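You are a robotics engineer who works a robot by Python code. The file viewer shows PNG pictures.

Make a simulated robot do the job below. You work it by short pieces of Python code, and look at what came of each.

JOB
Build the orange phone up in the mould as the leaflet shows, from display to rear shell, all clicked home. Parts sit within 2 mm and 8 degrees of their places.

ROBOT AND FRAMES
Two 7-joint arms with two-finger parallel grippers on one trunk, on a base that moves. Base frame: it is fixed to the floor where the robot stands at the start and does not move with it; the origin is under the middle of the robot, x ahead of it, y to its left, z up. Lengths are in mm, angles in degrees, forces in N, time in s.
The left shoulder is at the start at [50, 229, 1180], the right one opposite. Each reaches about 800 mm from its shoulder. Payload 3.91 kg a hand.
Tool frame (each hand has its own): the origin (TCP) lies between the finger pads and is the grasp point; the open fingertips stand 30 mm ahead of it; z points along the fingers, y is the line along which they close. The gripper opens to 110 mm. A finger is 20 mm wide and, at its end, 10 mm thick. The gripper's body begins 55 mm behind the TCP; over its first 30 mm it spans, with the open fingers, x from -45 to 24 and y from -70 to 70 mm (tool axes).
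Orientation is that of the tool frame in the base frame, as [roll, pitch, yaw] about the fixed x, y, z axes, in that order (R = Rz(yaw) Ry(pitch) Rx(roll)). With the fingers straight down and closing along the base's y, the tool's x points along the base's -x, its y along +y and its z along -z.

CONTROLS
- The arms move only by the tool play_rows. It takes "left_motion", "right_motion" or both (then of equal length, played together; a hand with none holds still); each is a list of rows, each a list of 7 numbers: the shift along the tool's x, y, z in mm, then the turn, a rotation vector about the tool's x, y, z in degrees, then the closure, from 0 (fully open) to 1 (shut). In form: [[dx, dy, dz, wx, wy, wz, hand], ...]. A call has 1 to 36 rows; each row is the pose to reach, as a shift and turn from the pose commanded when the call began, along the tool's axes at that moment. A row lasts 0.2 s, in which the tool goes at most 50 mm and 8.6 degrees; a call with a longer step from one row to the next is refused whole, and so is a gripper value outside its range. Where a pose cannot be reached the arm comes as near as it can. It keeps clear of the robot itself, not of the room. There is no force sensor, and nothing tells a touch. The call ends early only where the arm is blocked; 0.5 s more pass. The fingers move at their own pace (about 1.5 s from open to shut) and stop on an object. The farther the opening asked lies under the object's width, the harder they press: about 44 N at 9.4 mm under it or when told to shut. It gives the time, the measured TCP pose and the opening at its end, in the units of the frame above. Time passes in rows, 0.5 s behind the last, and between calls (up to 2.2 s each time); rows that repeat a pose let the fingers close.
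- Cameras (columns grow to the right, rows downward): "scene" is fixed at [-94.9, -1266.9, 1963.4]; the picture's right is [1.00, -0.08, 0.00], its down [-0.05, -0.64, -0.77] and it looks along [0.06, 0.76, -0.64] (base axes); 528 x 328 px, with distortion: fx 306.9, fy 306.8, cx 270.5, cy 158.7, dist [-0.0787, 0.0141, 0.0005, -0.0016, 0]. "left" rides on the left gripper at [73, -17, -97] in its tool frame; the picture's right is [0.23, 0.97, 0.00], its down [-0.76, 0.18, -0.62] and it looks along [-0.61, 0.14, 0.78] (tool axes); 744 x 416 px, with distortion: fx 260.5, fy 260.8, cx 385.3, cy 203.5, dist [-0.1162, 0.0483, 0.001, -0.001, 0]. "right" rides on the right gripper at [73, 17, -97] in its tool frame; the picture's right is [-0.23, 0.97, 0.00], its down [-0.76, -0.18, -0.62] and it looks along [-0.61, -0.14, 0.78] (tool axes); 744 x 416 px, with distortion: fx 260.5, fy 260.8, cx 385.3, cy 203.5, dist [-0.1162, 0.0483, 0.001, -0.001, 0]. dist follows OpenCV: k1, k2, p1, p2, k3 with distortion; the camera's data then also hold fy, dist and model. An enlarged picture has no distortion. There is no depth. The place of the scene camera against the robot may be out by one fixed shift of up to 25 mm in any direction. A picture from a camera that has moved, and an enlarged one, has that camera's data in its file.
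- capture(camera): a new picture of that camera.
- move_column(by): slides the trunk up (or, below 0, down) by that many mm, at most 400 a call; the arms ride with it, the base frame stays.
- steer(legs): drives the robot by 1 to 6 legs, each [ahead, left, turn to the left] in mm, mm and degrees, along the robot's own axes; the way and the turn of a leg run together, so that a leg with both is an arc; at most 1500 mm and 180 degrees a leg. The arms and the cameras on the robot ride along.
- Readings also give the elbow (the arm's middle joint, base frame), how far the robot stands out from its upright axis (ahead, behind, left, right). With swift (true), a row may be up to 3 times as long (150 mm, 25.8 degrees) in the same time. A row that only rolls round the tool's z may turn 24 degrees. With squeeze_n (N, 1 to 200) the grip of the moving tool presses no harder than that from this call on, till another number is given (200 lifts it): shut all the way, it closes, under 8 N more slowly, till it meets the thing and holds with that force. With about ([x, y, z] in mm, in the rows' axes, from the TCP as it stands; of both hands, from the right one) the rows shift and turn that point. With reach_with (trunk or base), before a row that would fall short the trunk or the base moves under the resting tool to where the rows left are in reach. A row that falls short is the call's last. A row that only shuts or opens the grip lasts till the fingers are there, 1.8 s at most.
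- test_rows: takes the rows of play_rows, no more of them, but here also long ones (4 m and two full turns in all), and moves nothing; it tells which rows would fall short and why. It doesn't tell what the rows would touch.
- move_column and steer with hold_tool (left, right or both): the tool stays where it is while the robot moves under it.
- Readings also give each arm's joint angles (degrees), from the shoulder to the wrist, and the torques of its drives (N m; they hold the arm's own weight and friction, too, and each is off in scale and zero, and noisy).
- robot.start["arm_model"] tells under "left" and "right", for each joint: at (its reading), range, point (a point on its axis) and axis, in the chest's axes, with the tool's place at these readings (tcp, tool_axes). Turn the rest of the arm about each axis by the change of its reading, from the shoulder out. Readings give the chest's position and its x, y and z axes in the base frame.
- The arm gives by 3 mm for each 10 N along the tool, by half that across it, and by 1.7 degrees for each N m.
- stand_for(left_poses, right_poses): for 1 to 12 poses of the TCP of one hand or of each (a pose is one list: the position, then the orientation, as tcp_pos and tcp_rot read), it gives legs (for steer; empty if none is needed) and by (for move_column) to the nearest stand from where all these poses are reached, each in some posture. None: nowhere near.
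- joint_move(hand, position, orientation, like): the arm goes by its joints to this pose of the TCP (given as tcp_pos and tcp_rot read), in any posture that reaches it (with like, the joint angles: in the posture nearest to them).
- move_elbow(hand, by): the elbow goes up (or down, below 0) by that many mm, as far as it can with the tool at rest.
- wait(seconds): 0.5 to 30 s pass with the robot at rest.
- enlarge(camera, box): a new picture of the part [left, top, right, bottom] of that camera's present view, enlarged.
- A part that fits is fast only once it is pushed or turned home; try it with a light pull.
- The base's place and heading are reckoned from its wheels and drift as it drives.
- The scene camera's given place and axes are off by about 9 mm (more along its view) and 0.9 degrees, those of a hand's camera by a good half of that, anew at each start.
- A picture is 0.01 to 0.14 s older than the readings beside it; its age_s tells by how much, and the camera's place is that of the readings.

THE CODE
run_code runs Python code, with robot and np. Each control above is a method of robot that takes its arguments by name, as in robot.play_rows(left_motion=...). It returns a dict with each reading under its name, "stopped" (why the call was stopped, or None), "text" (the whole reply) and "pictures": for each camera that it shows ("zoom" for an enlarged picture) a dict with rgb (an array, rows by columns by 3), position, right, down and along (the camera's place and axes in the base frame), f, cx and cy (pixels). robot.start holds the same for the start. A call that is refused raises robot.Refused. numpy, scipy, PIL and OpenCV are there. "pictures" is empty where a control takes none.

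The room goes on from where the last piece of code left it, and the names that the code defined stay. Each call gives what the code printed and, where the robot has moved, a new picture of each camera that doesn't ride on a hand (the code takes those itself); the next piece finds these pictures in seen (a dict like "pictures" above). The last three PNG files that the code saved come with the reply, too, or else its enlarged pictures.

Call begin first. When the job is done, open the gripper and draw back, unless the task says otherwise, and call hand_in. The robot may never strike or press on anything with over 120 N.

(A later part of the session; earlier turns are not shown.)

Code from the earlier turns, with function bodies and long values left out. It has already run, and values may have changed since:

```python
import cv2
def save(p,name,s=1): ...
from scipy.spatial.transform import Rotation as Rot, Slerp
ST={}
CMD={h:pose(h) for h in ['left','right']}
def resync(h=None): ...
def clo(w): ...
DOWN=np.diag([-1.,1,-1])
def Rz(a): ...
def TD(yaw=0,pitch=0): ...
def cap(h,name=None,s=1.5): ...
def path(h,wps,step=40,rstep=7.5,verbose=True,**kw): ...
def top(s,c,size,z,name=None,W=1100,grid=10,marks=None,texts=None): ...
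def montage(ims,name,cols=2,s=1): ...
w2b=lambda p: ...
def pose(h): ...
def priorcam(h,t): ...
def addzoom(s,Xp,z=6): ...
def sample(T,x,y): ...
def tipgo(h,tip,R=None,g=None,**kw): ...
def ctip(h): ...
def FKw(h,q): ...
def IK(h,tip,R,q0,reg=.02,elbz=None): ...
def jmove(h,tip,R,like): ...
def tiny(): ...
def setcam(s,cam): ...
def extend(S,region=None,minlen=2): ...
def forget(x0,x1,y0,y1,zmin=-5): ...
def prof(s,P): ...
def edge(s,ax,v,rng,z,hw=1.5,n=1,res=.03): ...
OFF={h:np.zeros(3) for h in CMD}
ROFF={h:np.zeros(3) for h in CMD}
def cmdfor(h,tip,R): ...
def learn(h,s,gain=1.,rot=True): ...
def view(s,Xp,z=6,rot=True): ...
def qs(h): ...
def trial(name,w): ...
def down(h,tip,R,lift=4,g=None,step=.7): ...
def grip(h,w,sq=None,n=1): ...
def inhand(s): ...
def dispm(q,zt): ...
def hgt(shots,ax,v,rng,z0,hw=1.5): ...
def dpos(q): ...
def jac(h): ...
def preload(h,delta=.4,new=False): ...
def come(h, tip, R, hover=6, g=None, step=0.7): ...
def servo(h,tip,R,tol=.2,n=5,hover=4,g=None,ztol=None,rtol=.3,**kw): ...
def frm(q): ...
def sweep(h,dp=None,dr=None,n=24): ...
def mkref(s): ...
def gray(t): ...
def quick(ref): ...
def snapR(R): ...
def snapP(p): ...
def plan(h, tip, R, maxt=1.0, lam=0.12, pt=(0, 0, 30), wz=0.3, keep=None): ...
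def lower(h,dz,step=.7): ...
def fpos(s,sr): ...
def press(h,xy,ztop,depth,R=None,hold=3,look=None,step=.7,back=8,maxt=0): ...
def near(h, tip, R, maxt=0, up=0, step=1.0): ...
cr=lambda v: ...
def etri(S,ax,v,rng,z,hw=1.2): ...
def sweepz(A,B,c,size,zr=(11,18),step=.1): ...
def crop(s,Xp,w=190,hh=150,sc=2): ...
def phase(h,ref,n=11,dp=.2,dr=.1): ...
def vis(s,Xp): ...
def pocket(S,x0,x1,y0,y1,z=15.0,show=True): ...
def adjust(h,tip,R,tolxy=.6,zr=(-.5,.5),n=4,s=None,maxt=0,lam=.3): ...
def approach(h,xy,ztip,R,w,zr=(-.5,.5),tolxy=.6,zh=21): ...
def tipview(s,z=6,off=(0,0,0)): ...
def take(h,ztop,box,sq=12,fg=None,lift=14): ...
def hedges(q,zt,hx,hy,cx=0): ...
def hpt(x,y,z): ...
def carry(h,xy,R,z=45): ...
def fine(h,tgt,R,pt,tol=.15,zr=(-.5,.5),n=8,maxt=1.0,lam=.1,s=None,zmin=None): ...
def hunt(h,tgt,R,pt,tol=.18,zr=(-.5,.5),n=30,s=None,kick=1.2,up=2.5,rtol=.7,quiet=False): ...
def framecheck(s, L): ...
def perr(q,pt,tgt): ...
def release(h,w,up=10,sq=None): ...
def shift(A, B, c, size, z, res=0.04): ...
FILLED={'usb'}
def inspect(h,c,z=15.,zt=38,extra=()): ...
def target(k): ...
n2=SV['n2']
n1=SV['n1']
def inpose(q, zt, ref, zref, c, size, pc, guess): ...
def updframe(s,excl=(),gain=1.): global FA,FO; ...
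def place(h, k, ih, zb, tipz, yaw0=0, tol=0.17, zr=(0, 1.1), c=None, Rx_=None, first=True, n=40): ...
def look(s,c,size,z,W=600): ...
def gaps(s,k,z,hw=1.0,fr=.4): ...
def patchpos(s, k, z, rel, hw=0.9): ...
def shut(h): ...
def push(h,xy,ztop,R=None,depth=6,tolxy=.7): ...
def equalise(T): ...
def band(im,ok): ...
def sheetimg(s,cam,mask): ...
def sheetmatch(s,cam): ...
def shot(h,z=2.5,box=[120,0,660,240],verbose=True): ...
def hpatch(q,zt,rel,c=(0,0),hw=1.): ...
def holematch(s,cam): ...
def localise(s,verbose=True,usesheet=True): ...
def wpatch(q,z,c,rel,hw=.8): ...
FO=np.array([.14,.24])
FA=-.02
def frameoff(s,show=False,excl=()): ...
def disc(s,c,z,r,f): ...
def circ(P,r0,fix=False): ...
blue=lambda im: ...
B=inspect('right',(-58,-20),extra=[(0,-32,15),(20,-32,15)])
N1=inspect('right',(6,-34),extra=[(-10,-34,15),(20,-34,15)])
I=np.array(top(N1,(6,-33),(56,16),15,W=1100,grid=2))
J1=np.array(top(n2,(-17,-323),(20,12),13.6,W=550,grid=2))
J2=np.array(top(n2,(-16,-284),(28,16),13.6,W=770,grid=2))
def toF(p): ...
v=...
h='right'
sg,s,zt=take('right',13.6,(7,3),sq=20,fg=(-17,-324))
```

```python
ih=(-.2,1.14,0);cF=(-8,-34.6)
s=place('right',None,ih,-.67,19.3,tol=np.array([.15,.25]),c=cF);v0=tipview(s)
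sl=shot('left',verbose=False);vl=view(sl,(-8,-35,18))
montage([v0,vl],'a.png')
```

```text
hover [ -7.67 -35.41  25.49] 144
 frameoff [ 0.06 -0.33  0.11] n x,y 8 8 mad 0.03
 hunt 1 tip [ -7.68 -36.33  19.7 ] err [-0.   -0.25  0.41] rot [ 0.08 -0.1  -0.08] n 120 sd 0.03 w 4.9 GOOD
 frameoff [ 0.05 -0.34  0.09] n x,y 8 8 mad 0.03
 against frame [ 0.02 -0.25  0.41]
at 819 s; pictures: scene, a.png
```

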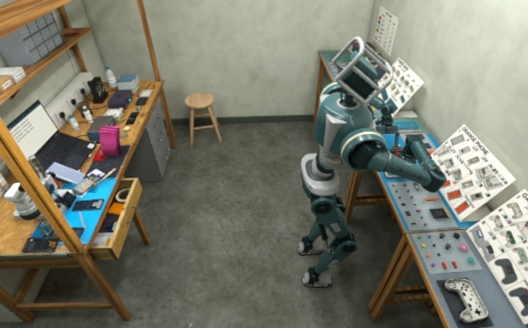

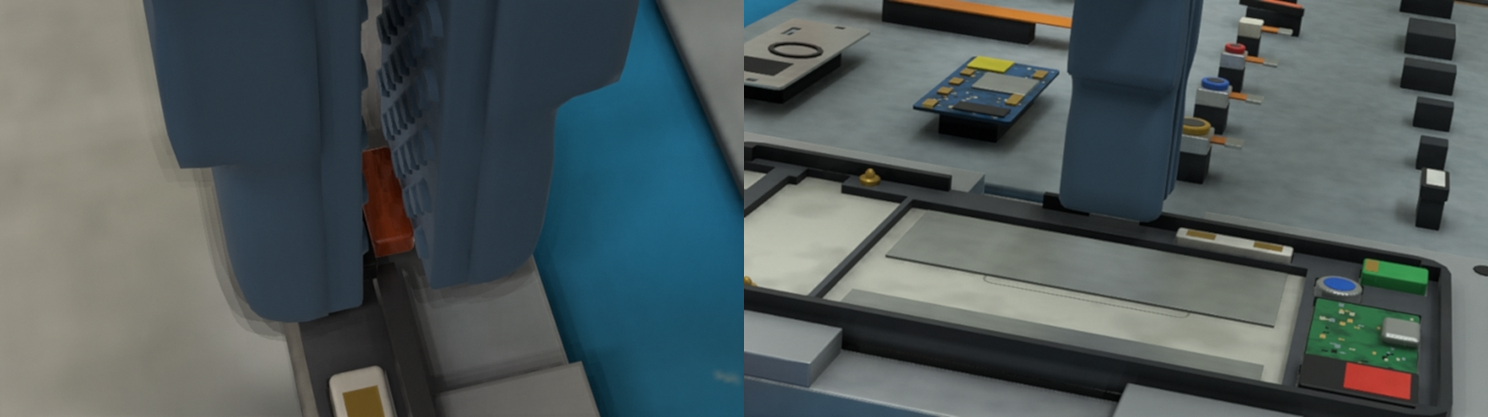

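```python
def creep(h,s,n,pt,tg,tol=(.45,.5)):
    ref=mkref(s);z0=s['tip'][2]
    for k in range(n):
        lower(h,1,.5);q=quick(ref);e=perr(q,pt,tg);print(' creep',q['tip'],'err',e[:2],'bottom %.2f'%(e[2]+tg[2]))
        if np.any(np.abs(e[:2])>tol): return False
    return True
tgF=lambda c:Rz(FA)[:2,:2]@np.array(c,float)+FO
pt=s['pt'];ok=creep('right',s,4,pt,np.r_[tgF(cF),15])
s=shot('right',verbose=False);v=tipview(s);qq=inhand(s);print(s['tip'],edge(qq,'x',4.8,(-2.4,-1.2),zt,n=2),edge(qq,'x',-5.8,(-2,-.2),zt,n=4));updframe(s)
montage([v],'a.png',1)
```

```text
creep [ -7.77 -36.33  18.61] err [-0.08 -0.24] bottom 17.94
 creep [ -7.8  -36.28  17.55] err [-0.11 -0.19] bottom 16.89
 creep [ -7.83 -36.31  16.53] err [-0.14 -0.22] bottom 15.86
 creep [ -7.9  -36.29  15.55] err [-0.2 -0.2] bottom 14.88
[ -7.89 -36.31  15.58] [(4.6, 238), (4.83, -205)] [(-6.5, 73), (-5.03, 156), (-4.76, -92), (-4.39, -5)]
 frameoff [ 0.05 -0.41  0.1 ] n x,y 8 8 mad 0.02
at 823 s; pictures: scene, a.png
```

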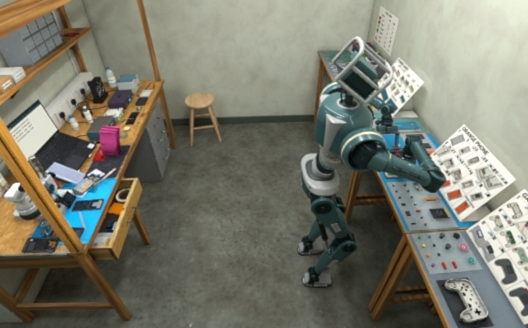

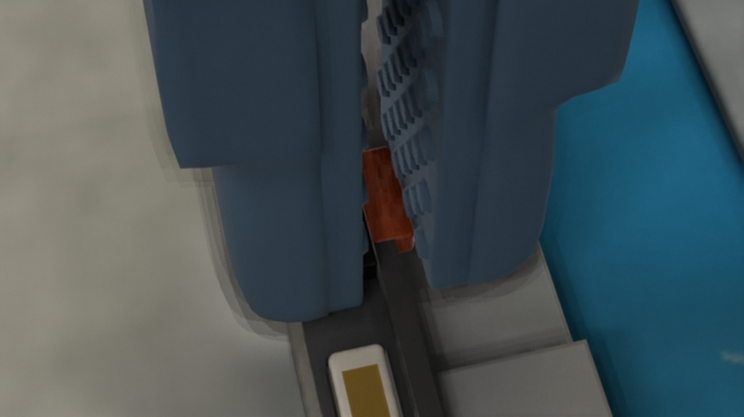

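```python
def status(s,zt,xf,yr):
    qq=inhand(s);print('  tip',s['tip'],'give',s['tip']-ctip(s['h'])-OFF[s['h']],'far edge in hand',edge(qq,'x',xf,yr,zt,n=2,hw=2),'w',s['w'])
learn('right',s)
lower('right',5,.6);s=shot('right',verbose=False);v1=tipview(s);status(s,zt,4.6,(-2.4,-1.2))
lower('right',-5,1);s=shot('right',verbose=False);tipview(s);status(s,zt,4.6,(-2.4,-1.2));sl0=shot('left',verbose=False);l0=view(sl0,(-8,-30,17))
lower('right',-1,.5);s=shot('right',verbose=False);v2=tipview(s);status(s,zt,4.6,(-2.4,-1.2));sl=shot('left',verbose=False);l1=view(sl,(-8,-30,17))
montage([v2,np.clip(128+2*(l1.astype(int)-l0),0,255)],'a.png')
```

```text
tip [ -7.59 -35.76  15.35] give [0.3  0.54 4.77] far edge in hand [(4.61, 222), (4.83, -209)] w 4.9
  tip [ -8.11 -35.93  15.75] give [-0.21  0.37  0.18] far edge in hand [(4.61, 229), (4.83, -216)] w 4.9
  tip [ -8.09 -35.91  16.64] give [-0.2   0.4   0.06] far edge in hand [(4.61, 198), (4.83, -151)] w 4.9
at 827 s; pictures: scene, a.png
```

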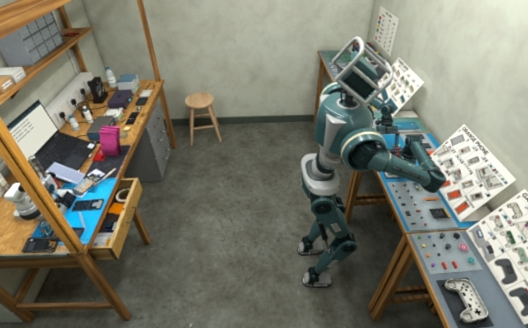

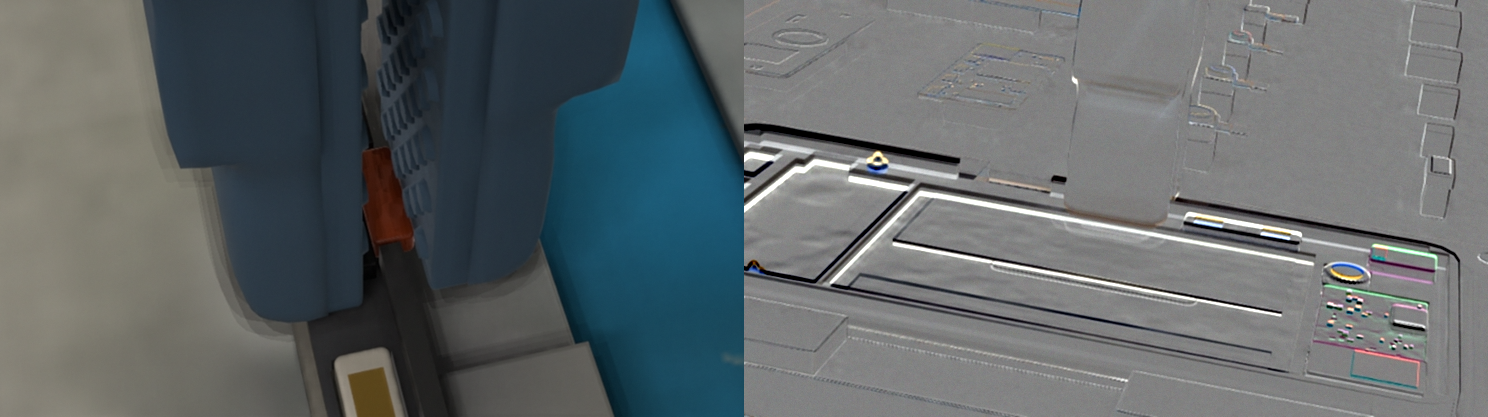

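```python
lower('right',1,.5);s,v=release('right',11);lower('right',-14,3)
s=shot('right',verbose=False);v=view(s,(-8,-36,17));updframe(s)
print('short cap',[toF((a,-37))[0].round(2) for a in (edge(s,'x',-3,(-38.6,-37.6),17.6),)],edge(s,'y',-39,(-11,-5),17.6,n=2),edge(s,'y',-35,(-11,-5),17.6,n=3))
org=lambda im:(im[...,0]-im[...,2])
P=disc(n2,(-16.3,-285.3),13.6,12,org);r=cv2.minAreaRect(P.astype('float32'));print(r)
h='right';Rl=TD(-10.65);tipgo(h,(0,-50,45),TD(),clo(14),verbose=False);carry(h,(-16.2,-284.55),Rl,z=45)
s=approach(h,(-16.2,-284.55),11.9,Rl,14,zr=(-.4,.35),tolxy=np.array([1,.45]))
montage([v,tipview(s)],'a.png',2)
```

```text
released tip [ -8.18 -35.89  15.75] w 11.0
 frameoff [-0.45 -0.46  0.  ] n x,y 9 8 mad 0.06
short cap [np.float64(-2.84)] [(-39.82, -101), (-38.89, 262)] [(-35.65, 5), (-34.85, -247), (-34.2, -6)]
((-16.28546142578125, -285.268310546875), (3.9652600288391113, 19.997344970703125), 79.07713317871094)
 hover [ -16.1  -284.95   21.69] 147
 adj [ -15.38 -284.77   12.58] err [ 0.82 -0.22  0.68] rot [-0.01 -0.2   0.02] n 136 sd 0.04 w 13.5
 adj [ -16.54 -284.81   11.57] err [-0.34 -0.26 -0.33] rot [-0.05 -0.27 -0.01] n 135 sd 0.03 w 13.5
at 840 s; pictures: scene, a.png
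```

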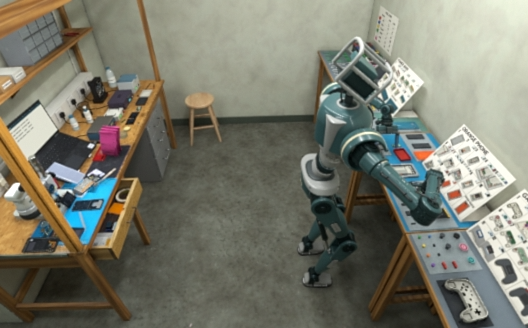

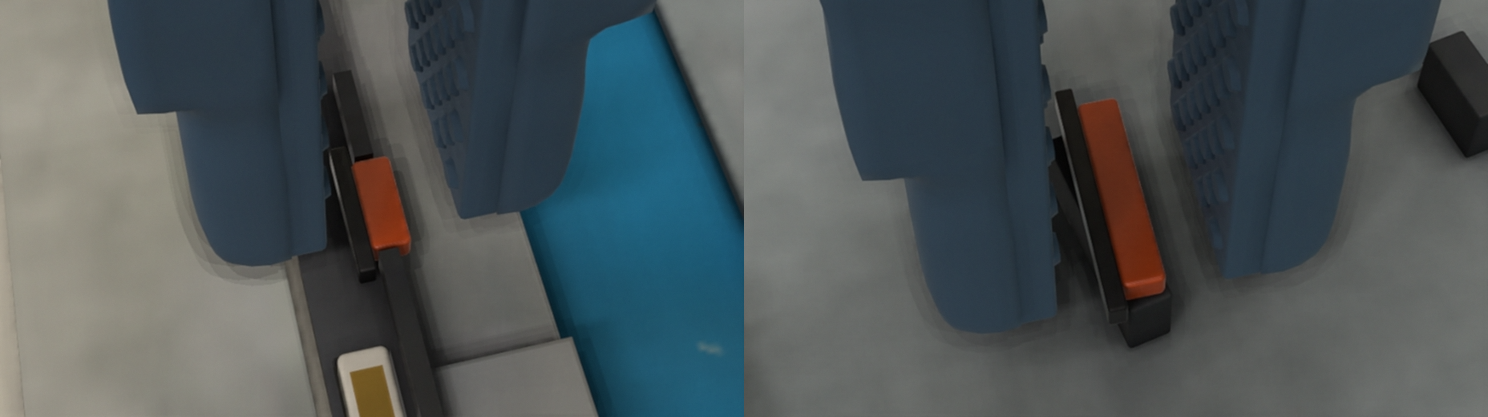

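```python
sg,s,zt=take('right',13.6,(12,4),sq=20,fg=(-16,-284))
for q in (sg,s):
    qq=inhand(q);print(edge(qq,'x',10,(-2.6,-1.8),zt,n=2),edge(qq,'x',-10.6,(-2,-.2),zt,n=4),[edge(qq,'y',1.1,r,zt,n=2,hw=.5) for r in[(-9,-7),(-4,-2)]],[edge(qq,'y',-2.8,r,zt,n=2,hw=.5) for r in [(-9,-7),(6,9)]])
montage([255*(np.array(top(inhand(q),(0,0),(30,12),zt,W=750,grid=2))/255.)**.7 for q in (sg,s)],'a.png')
```

```text
grip right 4.9
 grasp tip [ -16.59 -284.87   11.63] [ -0.01  -0.27 -10.67] zt 1.97 w 4.9 4.9
[(10.3, 281), (11.42, -35)] [(-10.95, -95), (-10.68, 407), (-9.46, 122), (-9.15, -69)] [[(1.08, -189), (1.51, -20)], [(1.11, -192), (1.38, 332)]] [[(-3.21, -72), (-2.81, 117)], [(-3.03, 87), (-2.73, -161)]]
[(10.33, 427), (11.43, -134)] [(-10.69, 332), (-9.61, -50), (-9.44, 66), (-9.16, -76)] [[(1.12, -249), (1.5, -12)], [(1.13, -281), (1.39, 283)]] [[(-3.21, -55), (-2.82, -126)], [(-3.04, 103), (-2.75, -142)]]
at 844 s; pictures: scene, a.png
```

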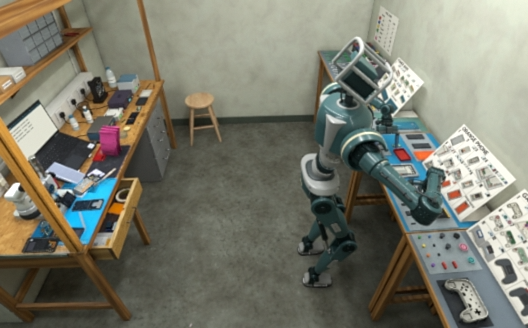

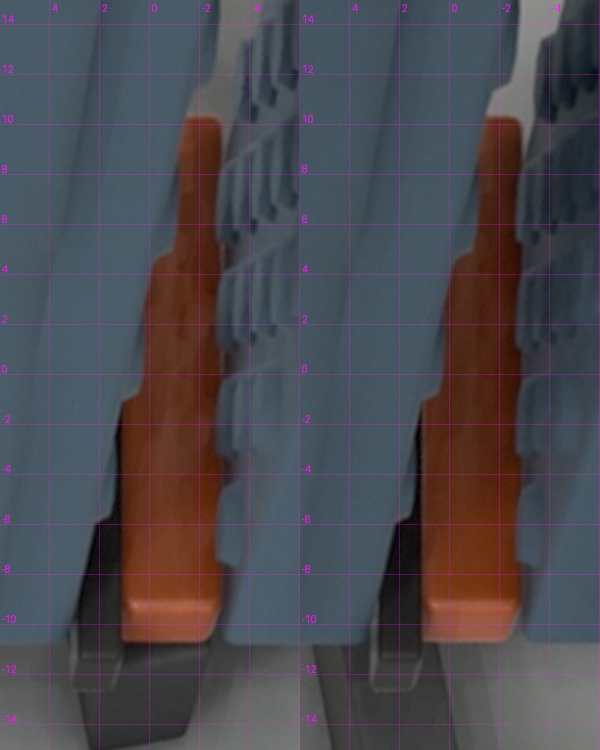

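```python
ih=(.47,1.13,.15);cF=(18.02,-34.5)
s=place('right',None,ih,-.63,19.3,tol=np.array([.15,.28]),c=cF);pt=s['pt']
if s['good']:
    n=int(round(s['tip'][2]-15.7));ok=creep('right',s,n,pt,np.r_[tgF(cF),15])
s=shot('right',verbose=False);v=tipview(s);status(s,zt,10.3,(-2.6,-1.8));updframe(s)
montage([v],'a.png',1)
```

```text
hover [ 16.74 -37.02  24.7 ] 192
 frameoff [-0.57 -0.46 -0.03] n x,y 16 14 mad 0.05
 hunt 8 tip [ 16.8  -35.91  19.7 ] err [-0.16  0.19  0.4 ] rot [-0.04 -0.1   0.16] n 172 sd 0.03 w 4.9 GOOD
 frameoff [-0.57 -0.49 -0.01] n x,y 16 13 mad 0.04
 against frame [-0.17  0.21  0.4 ]
 creep [ 16.75 -35.87  18.63] err [-0.22  0.26] bottom 18.00
 creep [ 16.78 -35.8   17.61] err [-0.19  0.32] bottom 16.98
 creep [ 16.76 -36.71  16.64] err [-0.21 -0.58] bottom 16.01
  tip [ 16.76 -36.69  16.65] give [-0.16 -0.63 -0.16] far edge in hand [(10.25, 246), (10.49, -209)] w 4.9
 frameoff [-0.62 -0.59 -0.02] n x,y 16 14 mad 0.03
at 866 s; pictures: scene, a.png
```

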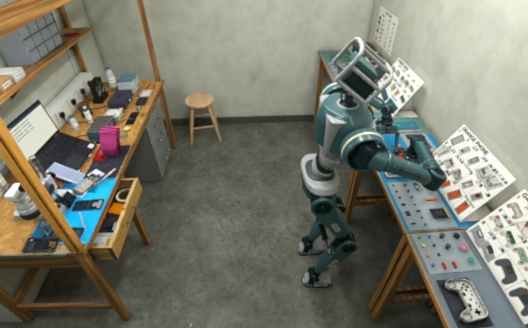

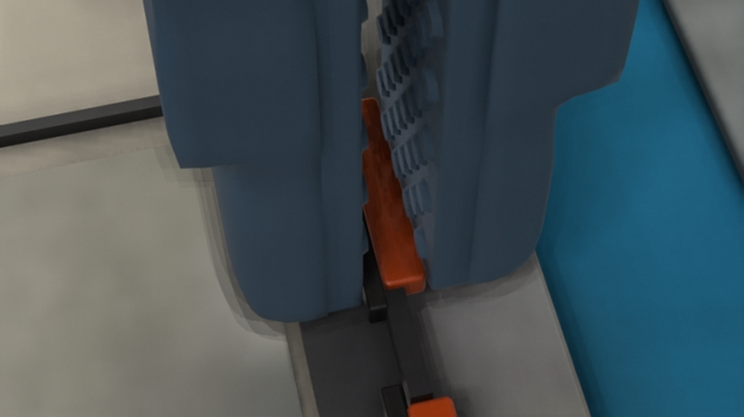

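```python
p=CMD['right'][0]+[0,.4,-1];path('right',[(p,None,None,.5),(p,None,None),(p,None,None)],verbose=False)
s=shot('right',verbose=False);tipview(s);learn('right',s);status(s,zt,10.3,(-2.6,-1.8))
lower('right',5,.6);s=shot('right',verbose=False);v1=tipview(s);status(s,zt,10.3,(-2.6,-1.8))
lower('right',-5,1);s=shot('right',verbose=False);tipview(s);status(s,zt,10.3,(-2.6,-1.8));sl0=shot('left',verbose=False);l0=view(sl0,(18,-30,17))
lower('right',-1,.5);s=shot('right',verbose=False);v2=tipview(s);status(s,zt,10.3,(-2.6,-1.8));sl=shot('left',verbose=False);l1=view(sl,(18,-30,17))
montage([v2,np.clip(128+2*(l1.astype(int)-l0),0,255)],'a.png')
```

```text
tip [ 16.72 -36.62  15.6 ] give [0. 0. 0.] far edge in hand [(10.25, 227), (10.49, -211)] w 4.9
  tip [ 17.71 -35.15  15.41] give [0.99 1.47 4.82] far edge in hand [(10.25, 261), (10.49, -231)] w 4.9
  tip [ 17.16 -35.69  15.68] give [0.44 0.92 0.08] far edge in hand [(10.25, 257), (10.49, -234)] w 4.9
  tip [ 17.16 -35.94  16.51] give [ 0.44  0.67 -0.09] far edge in hand [(10.25, 260), (10.49, -236)] w 4.9
at 872 s; pictures: scene, a.png
```

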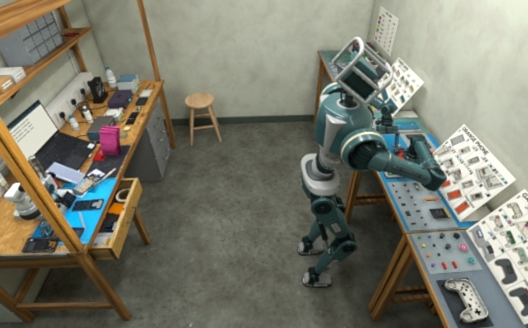

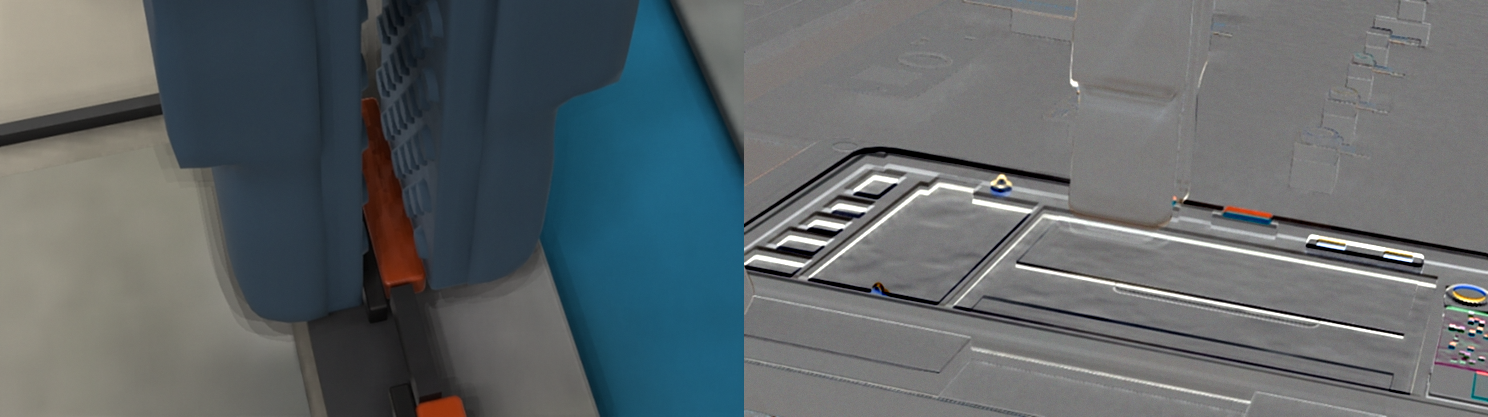

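```python
lower('right',1,.5);s,v=release('right',11);lower('right',-14,3)
s=shot('right',verbose=False);v=view(s,(10,-36,17),5);updframe(s)
e=wpatch(n1,14.4,(-74.9,-105.1),(-2.2,2.2,-6,6),.6);print(edge(n1,'x',-71.4,(-108,-102),14.4,n=3),edge(n1,'x',-78.4,(-108,-102),14.4,n=2),edge(n1,'y',-97.7,(-76,-74),14.4,n=2),edge(n1,'y',-112.6,(-76,-74),14.4,n=3))
h='right';tipgo(h,(0,-50,45),TD(),clo(23),verbose=False);carry(h,(-74.9,-105.1),TD(),z=45)
s=approach(h,(-74.9,-105.1),12.5,TD(),23,zr=(-.5,.45),tolxy=.8)
sg,s,zt=take('right',14.4,(3.5,7.5),fg=(-75,-105))
for q in (sg,s): e=hpatch(q,zt,(-2.2,2.2,-6,6),(-74.9-sg['tip'][0],0),.6);print([edge(inhand(q),'x',-74.9-sg['tip'][0]+2.2,r,zt,hw=.6) for r in[(-5.5,-3.5),(2,4)]])
montage([v,top(inhand(s),(0,0),(14,22),zt,W=650,grid=5)],'a.png')
```

```text
released tip [ 17.2  -36.05  15.25] w 10.8
 frameoff [-0.48  0.05 -0.08] n x,y 11 13 mad 0.04
  right off x 0.04 y 0.18 [0.01 0.06 0.16 0.2 ]
[(-72.64, -1022), (-71.32, 262), (-70.39, 250)] [(-78.26, -490), (-77.08, 971)] [(-98.9, -978), (-97.54, 537)] [(-112.46, -287), (-112.17, 187), (-111.19, -54)]
 hover [ -74.54 -104.71   20.92] 50
 adj [ -74.22 -104.9    13.33] err [0.68 0.2  0.83] rot [-0.05 -0.18  0.  ] n 36 sd 0.10 w 22.9
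 adj [ -75.5  -103.76   12.42] err [-0.6   1.34 -0.08] rot [ 0.01 -0.1   0.03] n 29 sd 0.11 w 22.9
 adj [ -74.46 -104.8    12.42] err [ 0.44  0.3  -0.08] rot [-0.   -0.24  0.01] n 33 sd 0.09 w 22.9
 grip right 14.3
 grasp tip [ -73.69 -105.56   12.4 ] [-0.04 -0.21  0.  ] zt 2.0 w 14.3 14.3
 patch -> centre x -1.05 y -0.03 [-1.08 -1.02 -0.06  0.  ]
[1.19, 1.18]
 patch -> centre x -1.05 y -0.02 [-1.08 -1.02 -0.05  0.01]
[1.19, 1.17]
at 887 s; pictures: scene, a.png
```

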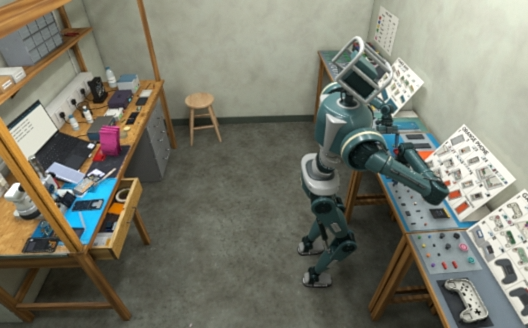

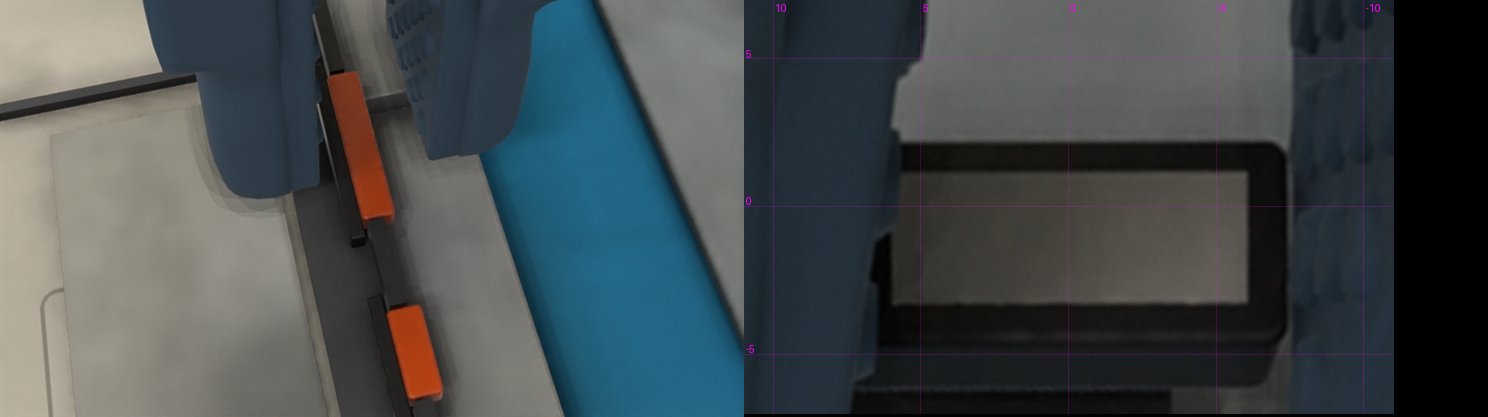

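```python
ih=(-1.08,-.03,0)
s=place('right','ear',ih,-1.4,18.6,tol=.15);v0=tipview(s)
e=hpatch(s,zt,(-2.2,2.2,-6,6),(-1.05,0),.6)
if s['good'] and abs(e[:2].mean()+1.05)<.12:
    s,v=release('right',19);lower('right',-10,3);FILLED.add('ear')
    s=shot('right',verbose=False);view(s,(70,-24,16));updframe(s);wpatch(s,16.75,target('ear'),(-2.2,2.2,-6,6),.6)
    A=inspect('right',(70,-24));updframe(A);wpatch(A,16.75,target('ear'),(-2.2,2.2,-6,6),.6)
    montage([v,look(A,target('ear'),(22,28),16,530)],'a.png')
else: montage([v0],'a.png',1)
```

```text
hover [ 71.21 -25.21  23.52] 156
 frameoff [-0.44  0.09 -0.08] n x,y 17 10 mad 0.03
 hunt 5 tip [ 70.55 -23.93  18.67] err [-0.06  0.05  0.07] rot [-0.1   0.18 -0.18] n 154 sd 0.03 w 14.3 GOOD
 frameoff [-0.43  0.1  -0.09] n x,y 15 10 mad 0.03
 against frame [-0.06  0.07  0.07]
 patch -> centre x -1.05 y -0.02 [-1.08 -1.02 -0.05  0.01]
 released tip [ 70.51 -23.89  18.69] w 19.4
 frameoff [-0.44  0.1  -0.07] n x,y 17 10 mad 0.03
  right off x -0.17 y 0.09 [-0.2  -0.13  0.08  0.11]
 frameoff [-0.33  0.07 -0.03] n x,y 19 14 mad 0.02
  right off x -0.17 y 0.06 [-0.19 -0.15  0.05  0.07]
at 906 s; pictures: scene, a.png
```

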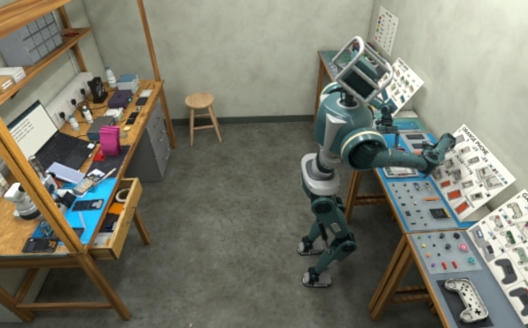

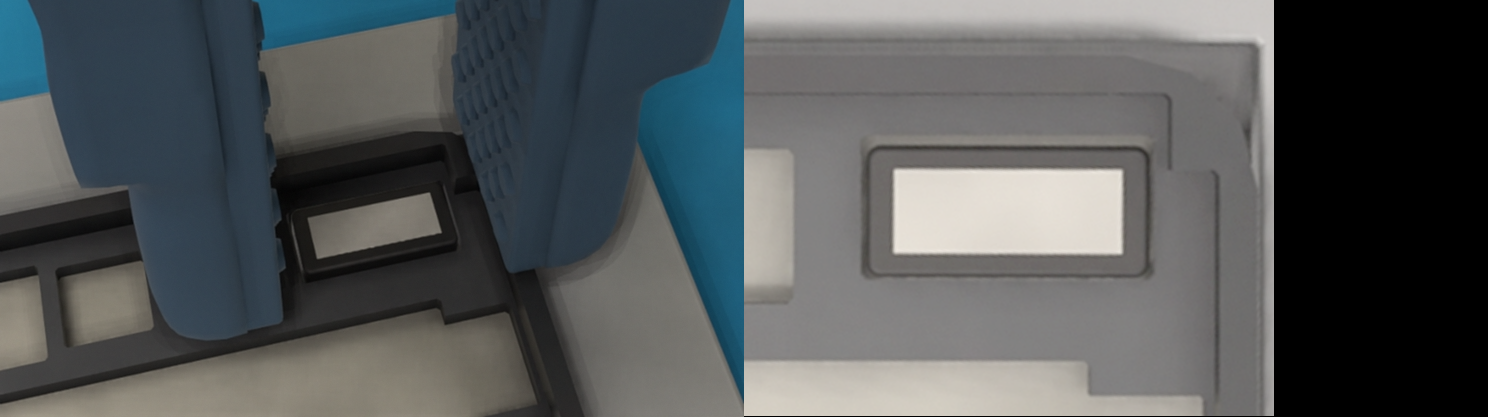

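```python
push('right',(62.8,-21.5),16.75)
B=inspect('right',(70,-24));updframe(B);wpatch(B,16.75,target('ear'),(-2.2,2.2,-6,6),.6)
addzoom(B,(48,-15,14));addzoom(B,(48,15,14));PIN0=B
tipgo('right',(62,-90,55),TD(0,-20),verbose=False)
n3=inspect('right',(70,-130),zt=48,extra=[(44,-127,12),(100,-133,12)])
tipgo('right',(45,-125,40),TD(0,10),verbose=False);o3=shot('right',verbose=False);addzoom(o3,(44,-127,12));addzoom(o3,(100,-133,12))
for nm,c,size in [('main pcb',(45,-115),(10,5)),('main can',(42.5,-130),(17,17)),('yellow',(50,-147),(13,13)),('black',(42,-105),(16,6)),('conn',(55,-130),(4,20)),('shield',(108,-152),(7,14)),('shield sq',(100,-115),(18,16)),('ring',(99,-131),(16,4))]: print(nm,sweepz(n3,o3,c,size))
top(n3,(72,-130),(92,80),12.3,'a.png',W=1000,grid=5)
```

```text
pressed: read err [-1.74  1.66  7.1 ] tq [8.73, -0.85, 3.34, 0.7, 0.27, 0.34, -0.05]
 tip [ 62.95 -22.18  16.21] give [-0.08 -0.75  5.52]
 frameoff [0.35 0.18 0.07] n x,y 19 13 mad 0.01
  right off x -0.02 y 0.04 [-0.04  0.    0.03  0.06]
main pcb (np.float64(12.0), np.float64(0.99))
main can (np.float64(12.8), np.float64(0.92))
yellow (np.float64(12.9), np.float64(0.94))
black (np.float64(12.0), np.float64(0.88))
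conn (np.float64(13.0), np.float64(0.93))
shield (np.float64(11.9), np.float64(0.89))
shield sq (np.float64(11.8), np.float64(0.89))
ring (np.float64(11.8), np.float64(0.41))
at 926 s; pictures: scene, a.png
```

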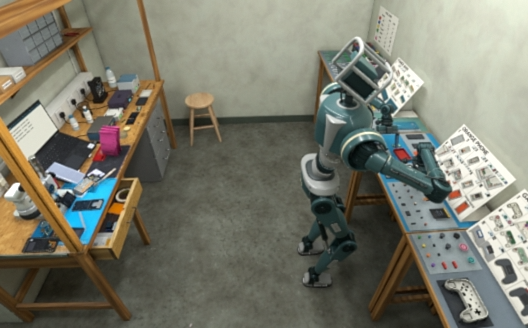

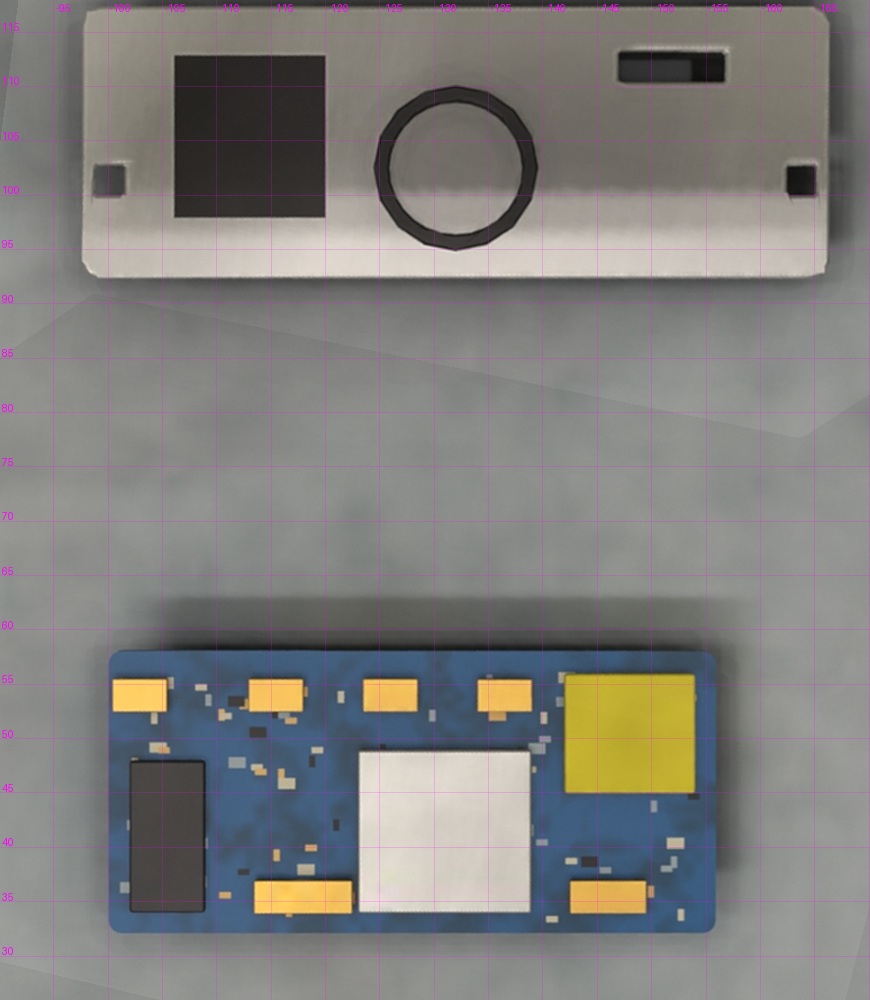

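```python
def inframe(s,o,yaw):
    q=dict(s);R=Rz(yaw);q['cam']=((s['cam'][0]-np.array(o,float))@R,R.T@s['cam'][1]);return q
def handpose(q,zt,ref,c,zref,patches,guess,yaw0,refyaw=0):
    # patches: list of (centre,size,dz) in part coordinates; guess (x,y) in hand; part axes = hand axes turned by -yaw0
    A=inframe(ref,(c[0],c[1],zref),refyaw);B=inframe(inhand(q),(guess[0],guess[1],zt),-yaw0);out=[]
    for pc,size,dz in patches:
        d=shift(A,B,pc,size,dz)
        if d is None: print(' no match');continue
        a=np.radians(d[2]);d0=d[:2]-a*np.array([-pc[1],pc[0]]);r=np.r_[np.array(guess)+Rz(-yaw0)[:2,:2]@d0,d[2],d[3]];out.append(np.r_[r,d[:2]]);print('  in hand',r,'local',d[:2])
    return np.array(out)
print([edge(n3,'x',v,r,12.0) for v in(32.1,58.1) for r in[(-112,-104),(-152,-146)]],[edge(n3,'y',v,(40,50),12.0) for v in(-100,-156)])
h='right';tipgo(h,(45,-128,45),TD(45),clo(34),verbose=False);carry(h,(45.1,-128),TD(90),z=45)
s=approach(h,(45.1,-128),10.1,TD(90),34,zr=(-.5,.45),tolxy=.8)
montage([tipview(s,4)],'a.png',1)
```

```text
[32.08, 32.09, 58.12, 58.09] [-99.94, -155.91]
 hover [  44.93 -128.48   21.46] 176
 adj [  45.38 -128.5     9.71] err [ 0.28 -0.5  -0.39] rot [-0.15  0.11 -0.02] n 154 sd 0.04 w 34.3
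at 933 s; pictures: scene, a.png
```

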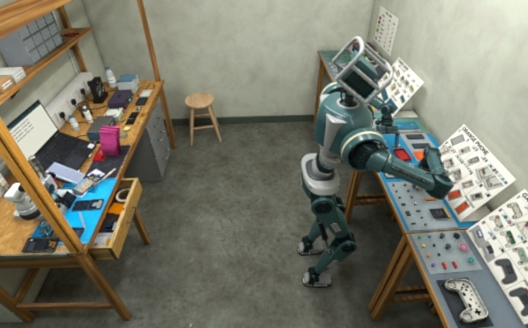

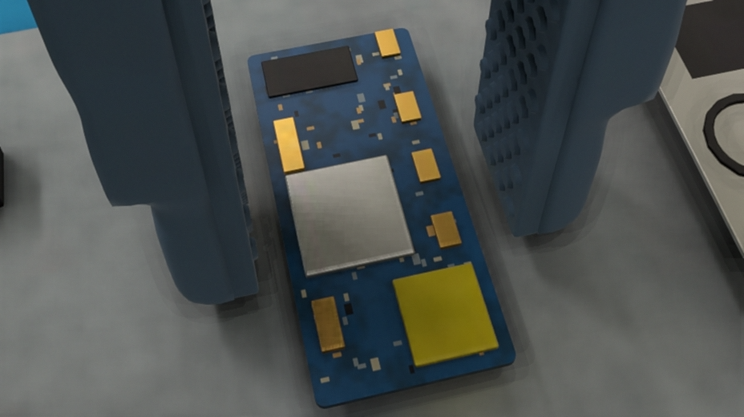

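```python
sg,s,zt=take('right',12.0,(28,13),sq=15,fg=(45,-128));forget(28,62,-160,-96,9)
cM=(45.1,-127.93);PM_=[((0,14.5),(11,9),0),((-5.5,-21),(5,10),0)]
for q in (sg,s):
    view(q,q['tip']+q['tool'][1]@[15,0,-2]);hp=handpose(q,zt,n3,cM,12.0,PM_,(cM[1]-sg['tip'][1],0),90)
montage([top(inframe(inhand(s),(0,0,0),-90),(0,0),(32,64),zt,W=900,grid=5)],'a.png',1)
```

```text
grip right 25.4
 grasp tip [  45.36 -128.58    9.79] [ 0.12  0.14 89.98] zt 2.21 w 25.4 25.4
  in hand [ 0.72 -0.07 -0.09  0.97] local [0.09 0.07]
  in hand [ 0.57 -0.14 -0.42  0.97] local [-0.01 -0.04]
  in hand [ 0.72 -0.07 -0.08  0.97] local [0.09 0.07]
  in hand [ 0.57 -0.15 -0.43  0.97] local [-0.01 -0.04]
at 938 s; pictures: scene, a.png
```

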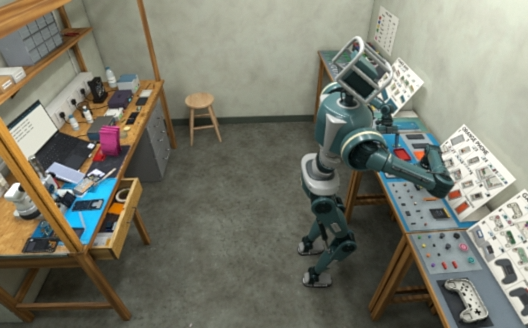

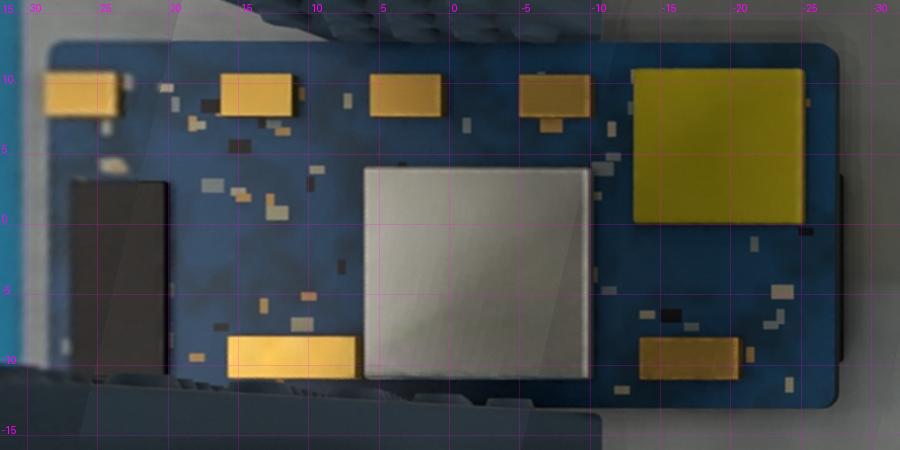

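```python
ih=(.65,-.03,-.16)
s=place('right','main',ih,1.21,15.2,yaw0=90,tol=.15,zr=(0,1.05));v0=tipview(s,4);tipview(s);view(s,s['tip']+s['tool'][1]@[15,0,-2])
hp=handpose(s,zt,n3,cM,12.0,PM_,(.65,0),90)
er=Rot.from_matrix(s['tool'][1]@TD(90+FA+.16).T).as_rotvec(degrees=True);print(er)
if s['good'] and np.abs(hp[:,4:]-[[.09,.07],[-.01,-.04]]).max()<.1 and abs(er[2])<.35:
    s,v=release('right',30);lower('right',-10,3);FILLED.add('main')
    A=inspect('right',(48.5,0),extra=[(48,15,14),(48,-15,14)]);updframe(A)
    def partoff(A,k,z,ref,c,zref,patches):
        return [shift(inframe(ref,(c[0],c[1],zref),0),inframe(A,np.r_[target(k),z],FA),pc,size,dz) for pc,size,dz in patches]
    print(partoff(A,'main',14.35,n3,cM,12.,PM_))
    montage([v,look(A,target('main'),(40,72),14.5,744)],'a.png')
else: montage([v0],'a.png',1)
```

```text
hover [47.8  -0.47 20.19] 8
 frameoff [0.47 0.16 0.08] n x,y 4 7 mad 0.02
EXTRA {'stopped in row 7 (left hand)': 'the arm was blocked; the commanded pose is now the measured one'}
STOPPED stopped in row 7 (left hand): the arm was blocked; the commanded pose is now the measured one
[ 44.52 150.72  67.2 ]
Traceback (most recent call last):
  File "code107", line 3, in <module>
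    s=place('right','main',ih,1.21,15.2,yaw0=90,tol=.15,zr=(0,1.05));v0=tipview(s,4);tipview(s);view(s,s['tip']+s['tool'][1]@[15,0,-2])
  File "code76", line 41, in place
    tg=np.r_[tgf(),tipz+zb];s=hunt(h,tg,R,pt,tol=tol,zr=zr,s=s,n=n,quiet=True);updframe(s)
                              ~~~~^^^^^^^^^^^^^^^^^^^^^^^^^^^^^^^^^^^^^^^^^^^^
  File "code69", line 21, in hunt
    path(h,[(CMD[h][0]+[0,0,1.5],None,None),(t+d-Rk@[0,0,30],Rk,None),(None,None,None),(p+[0,0,1.5],Rc,None),(p,Rc,None,.8),(None,None,None),(None,None,None)],verbose=False)
    ~~~~^^^^^^^^^^^^^^^^^^^^^^^^^^^^^^^^^^^^^^^^^^^^^^^^^^^^^^^^^^^^^^^^^^^^^^^^^^^^^^^^^^^^^^^^^^^^^^^^^^^^^^^^^^^^^^^^^^^^^^^^^^^^^^^^^^^^^^^^^^^^^^^^^^^^^^^^^^^^^^^^^^^^^
  File "code14", line 19, in path
    print('STOPPED',r['stopped']); resync(h); print(pose(h)[0]); raise RuntimeError('stopped')
                                                                 ^^^^^^^^^^^^^^^^^^^^^^^^^^^^^
RuntimeError: stopped
at 1012 s; pictures: scene, 2502_zoom.png, 2504_zoom.png, 2506_zoom.png
```

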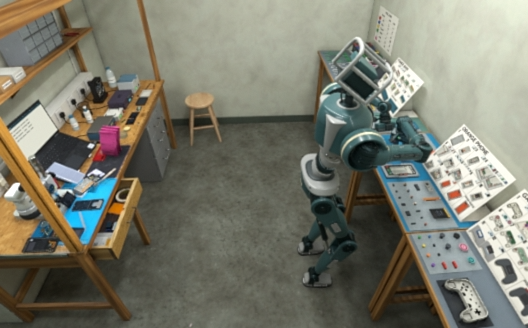

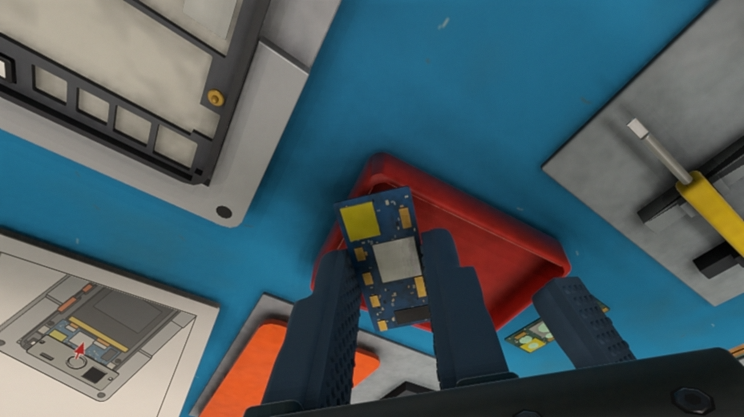

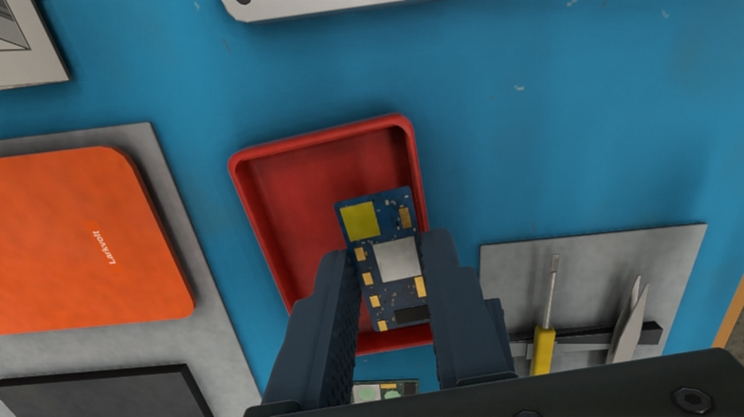

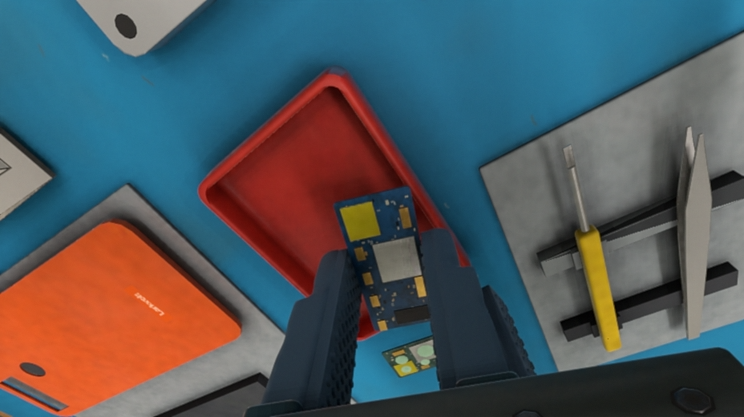

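```python
resync()
for h in ('left','right'):
    p,R=pose(h);print(h,'tip',p+R@[0,0,30],Rot.from_matrix(R@DOWN.T).as_euler('xyz',degrees=True),ST[h+'_grip_width'],ST[h+'_joint angles'],ST[h+'_joint torques'])
print(OFF,{k:np.degrees(v) for k,v in ROFF.items()},ST['robot x, y, heading'],ST['chest position'])
import glob
print(sorted(glob.glob('2*_zoom.png'))[-45:])
montage([cap('right'),cap('left')],'a.png')
p=robot.enlarge(camera='scene',box=[350,110,460,190])['pictures']['zoom'];save(p,'b.png',2)
```

```text
left tip [-33.81 168.01  54.66] [ -0.6  -27.8  -80.87] 109.6 [61.9, 70.3, -79.1, 121.9, 90.4, -58.6, -36.1] [9.35, -0.26, 5.93, 2.32, 0.69, 0.4, -0.36]
right tip [ 51.56 156.14  38.54] [ -2.   -17.1   44.33] 25.2 [77.6, -10.2, -95.0, 71.2, 66.2, -71.8, 42.4] [11.95, -2.29, 6.44, 1.07, -0.04, 0.71, 0.06]
{'left': array([ 1.6 , -1.64,  0.32]), 'right': array([   8.82, -182.23,  -26.7 ])} {'left': array([ 0.15, -0.04,  0.34]), 'right': array([-16.22,   7.51,  52.03])} [296.3, -130.0, -0.3] [294.4, -128.6, 1202.8]
[]
at 1012 s; pictures: a.png, b.png
```

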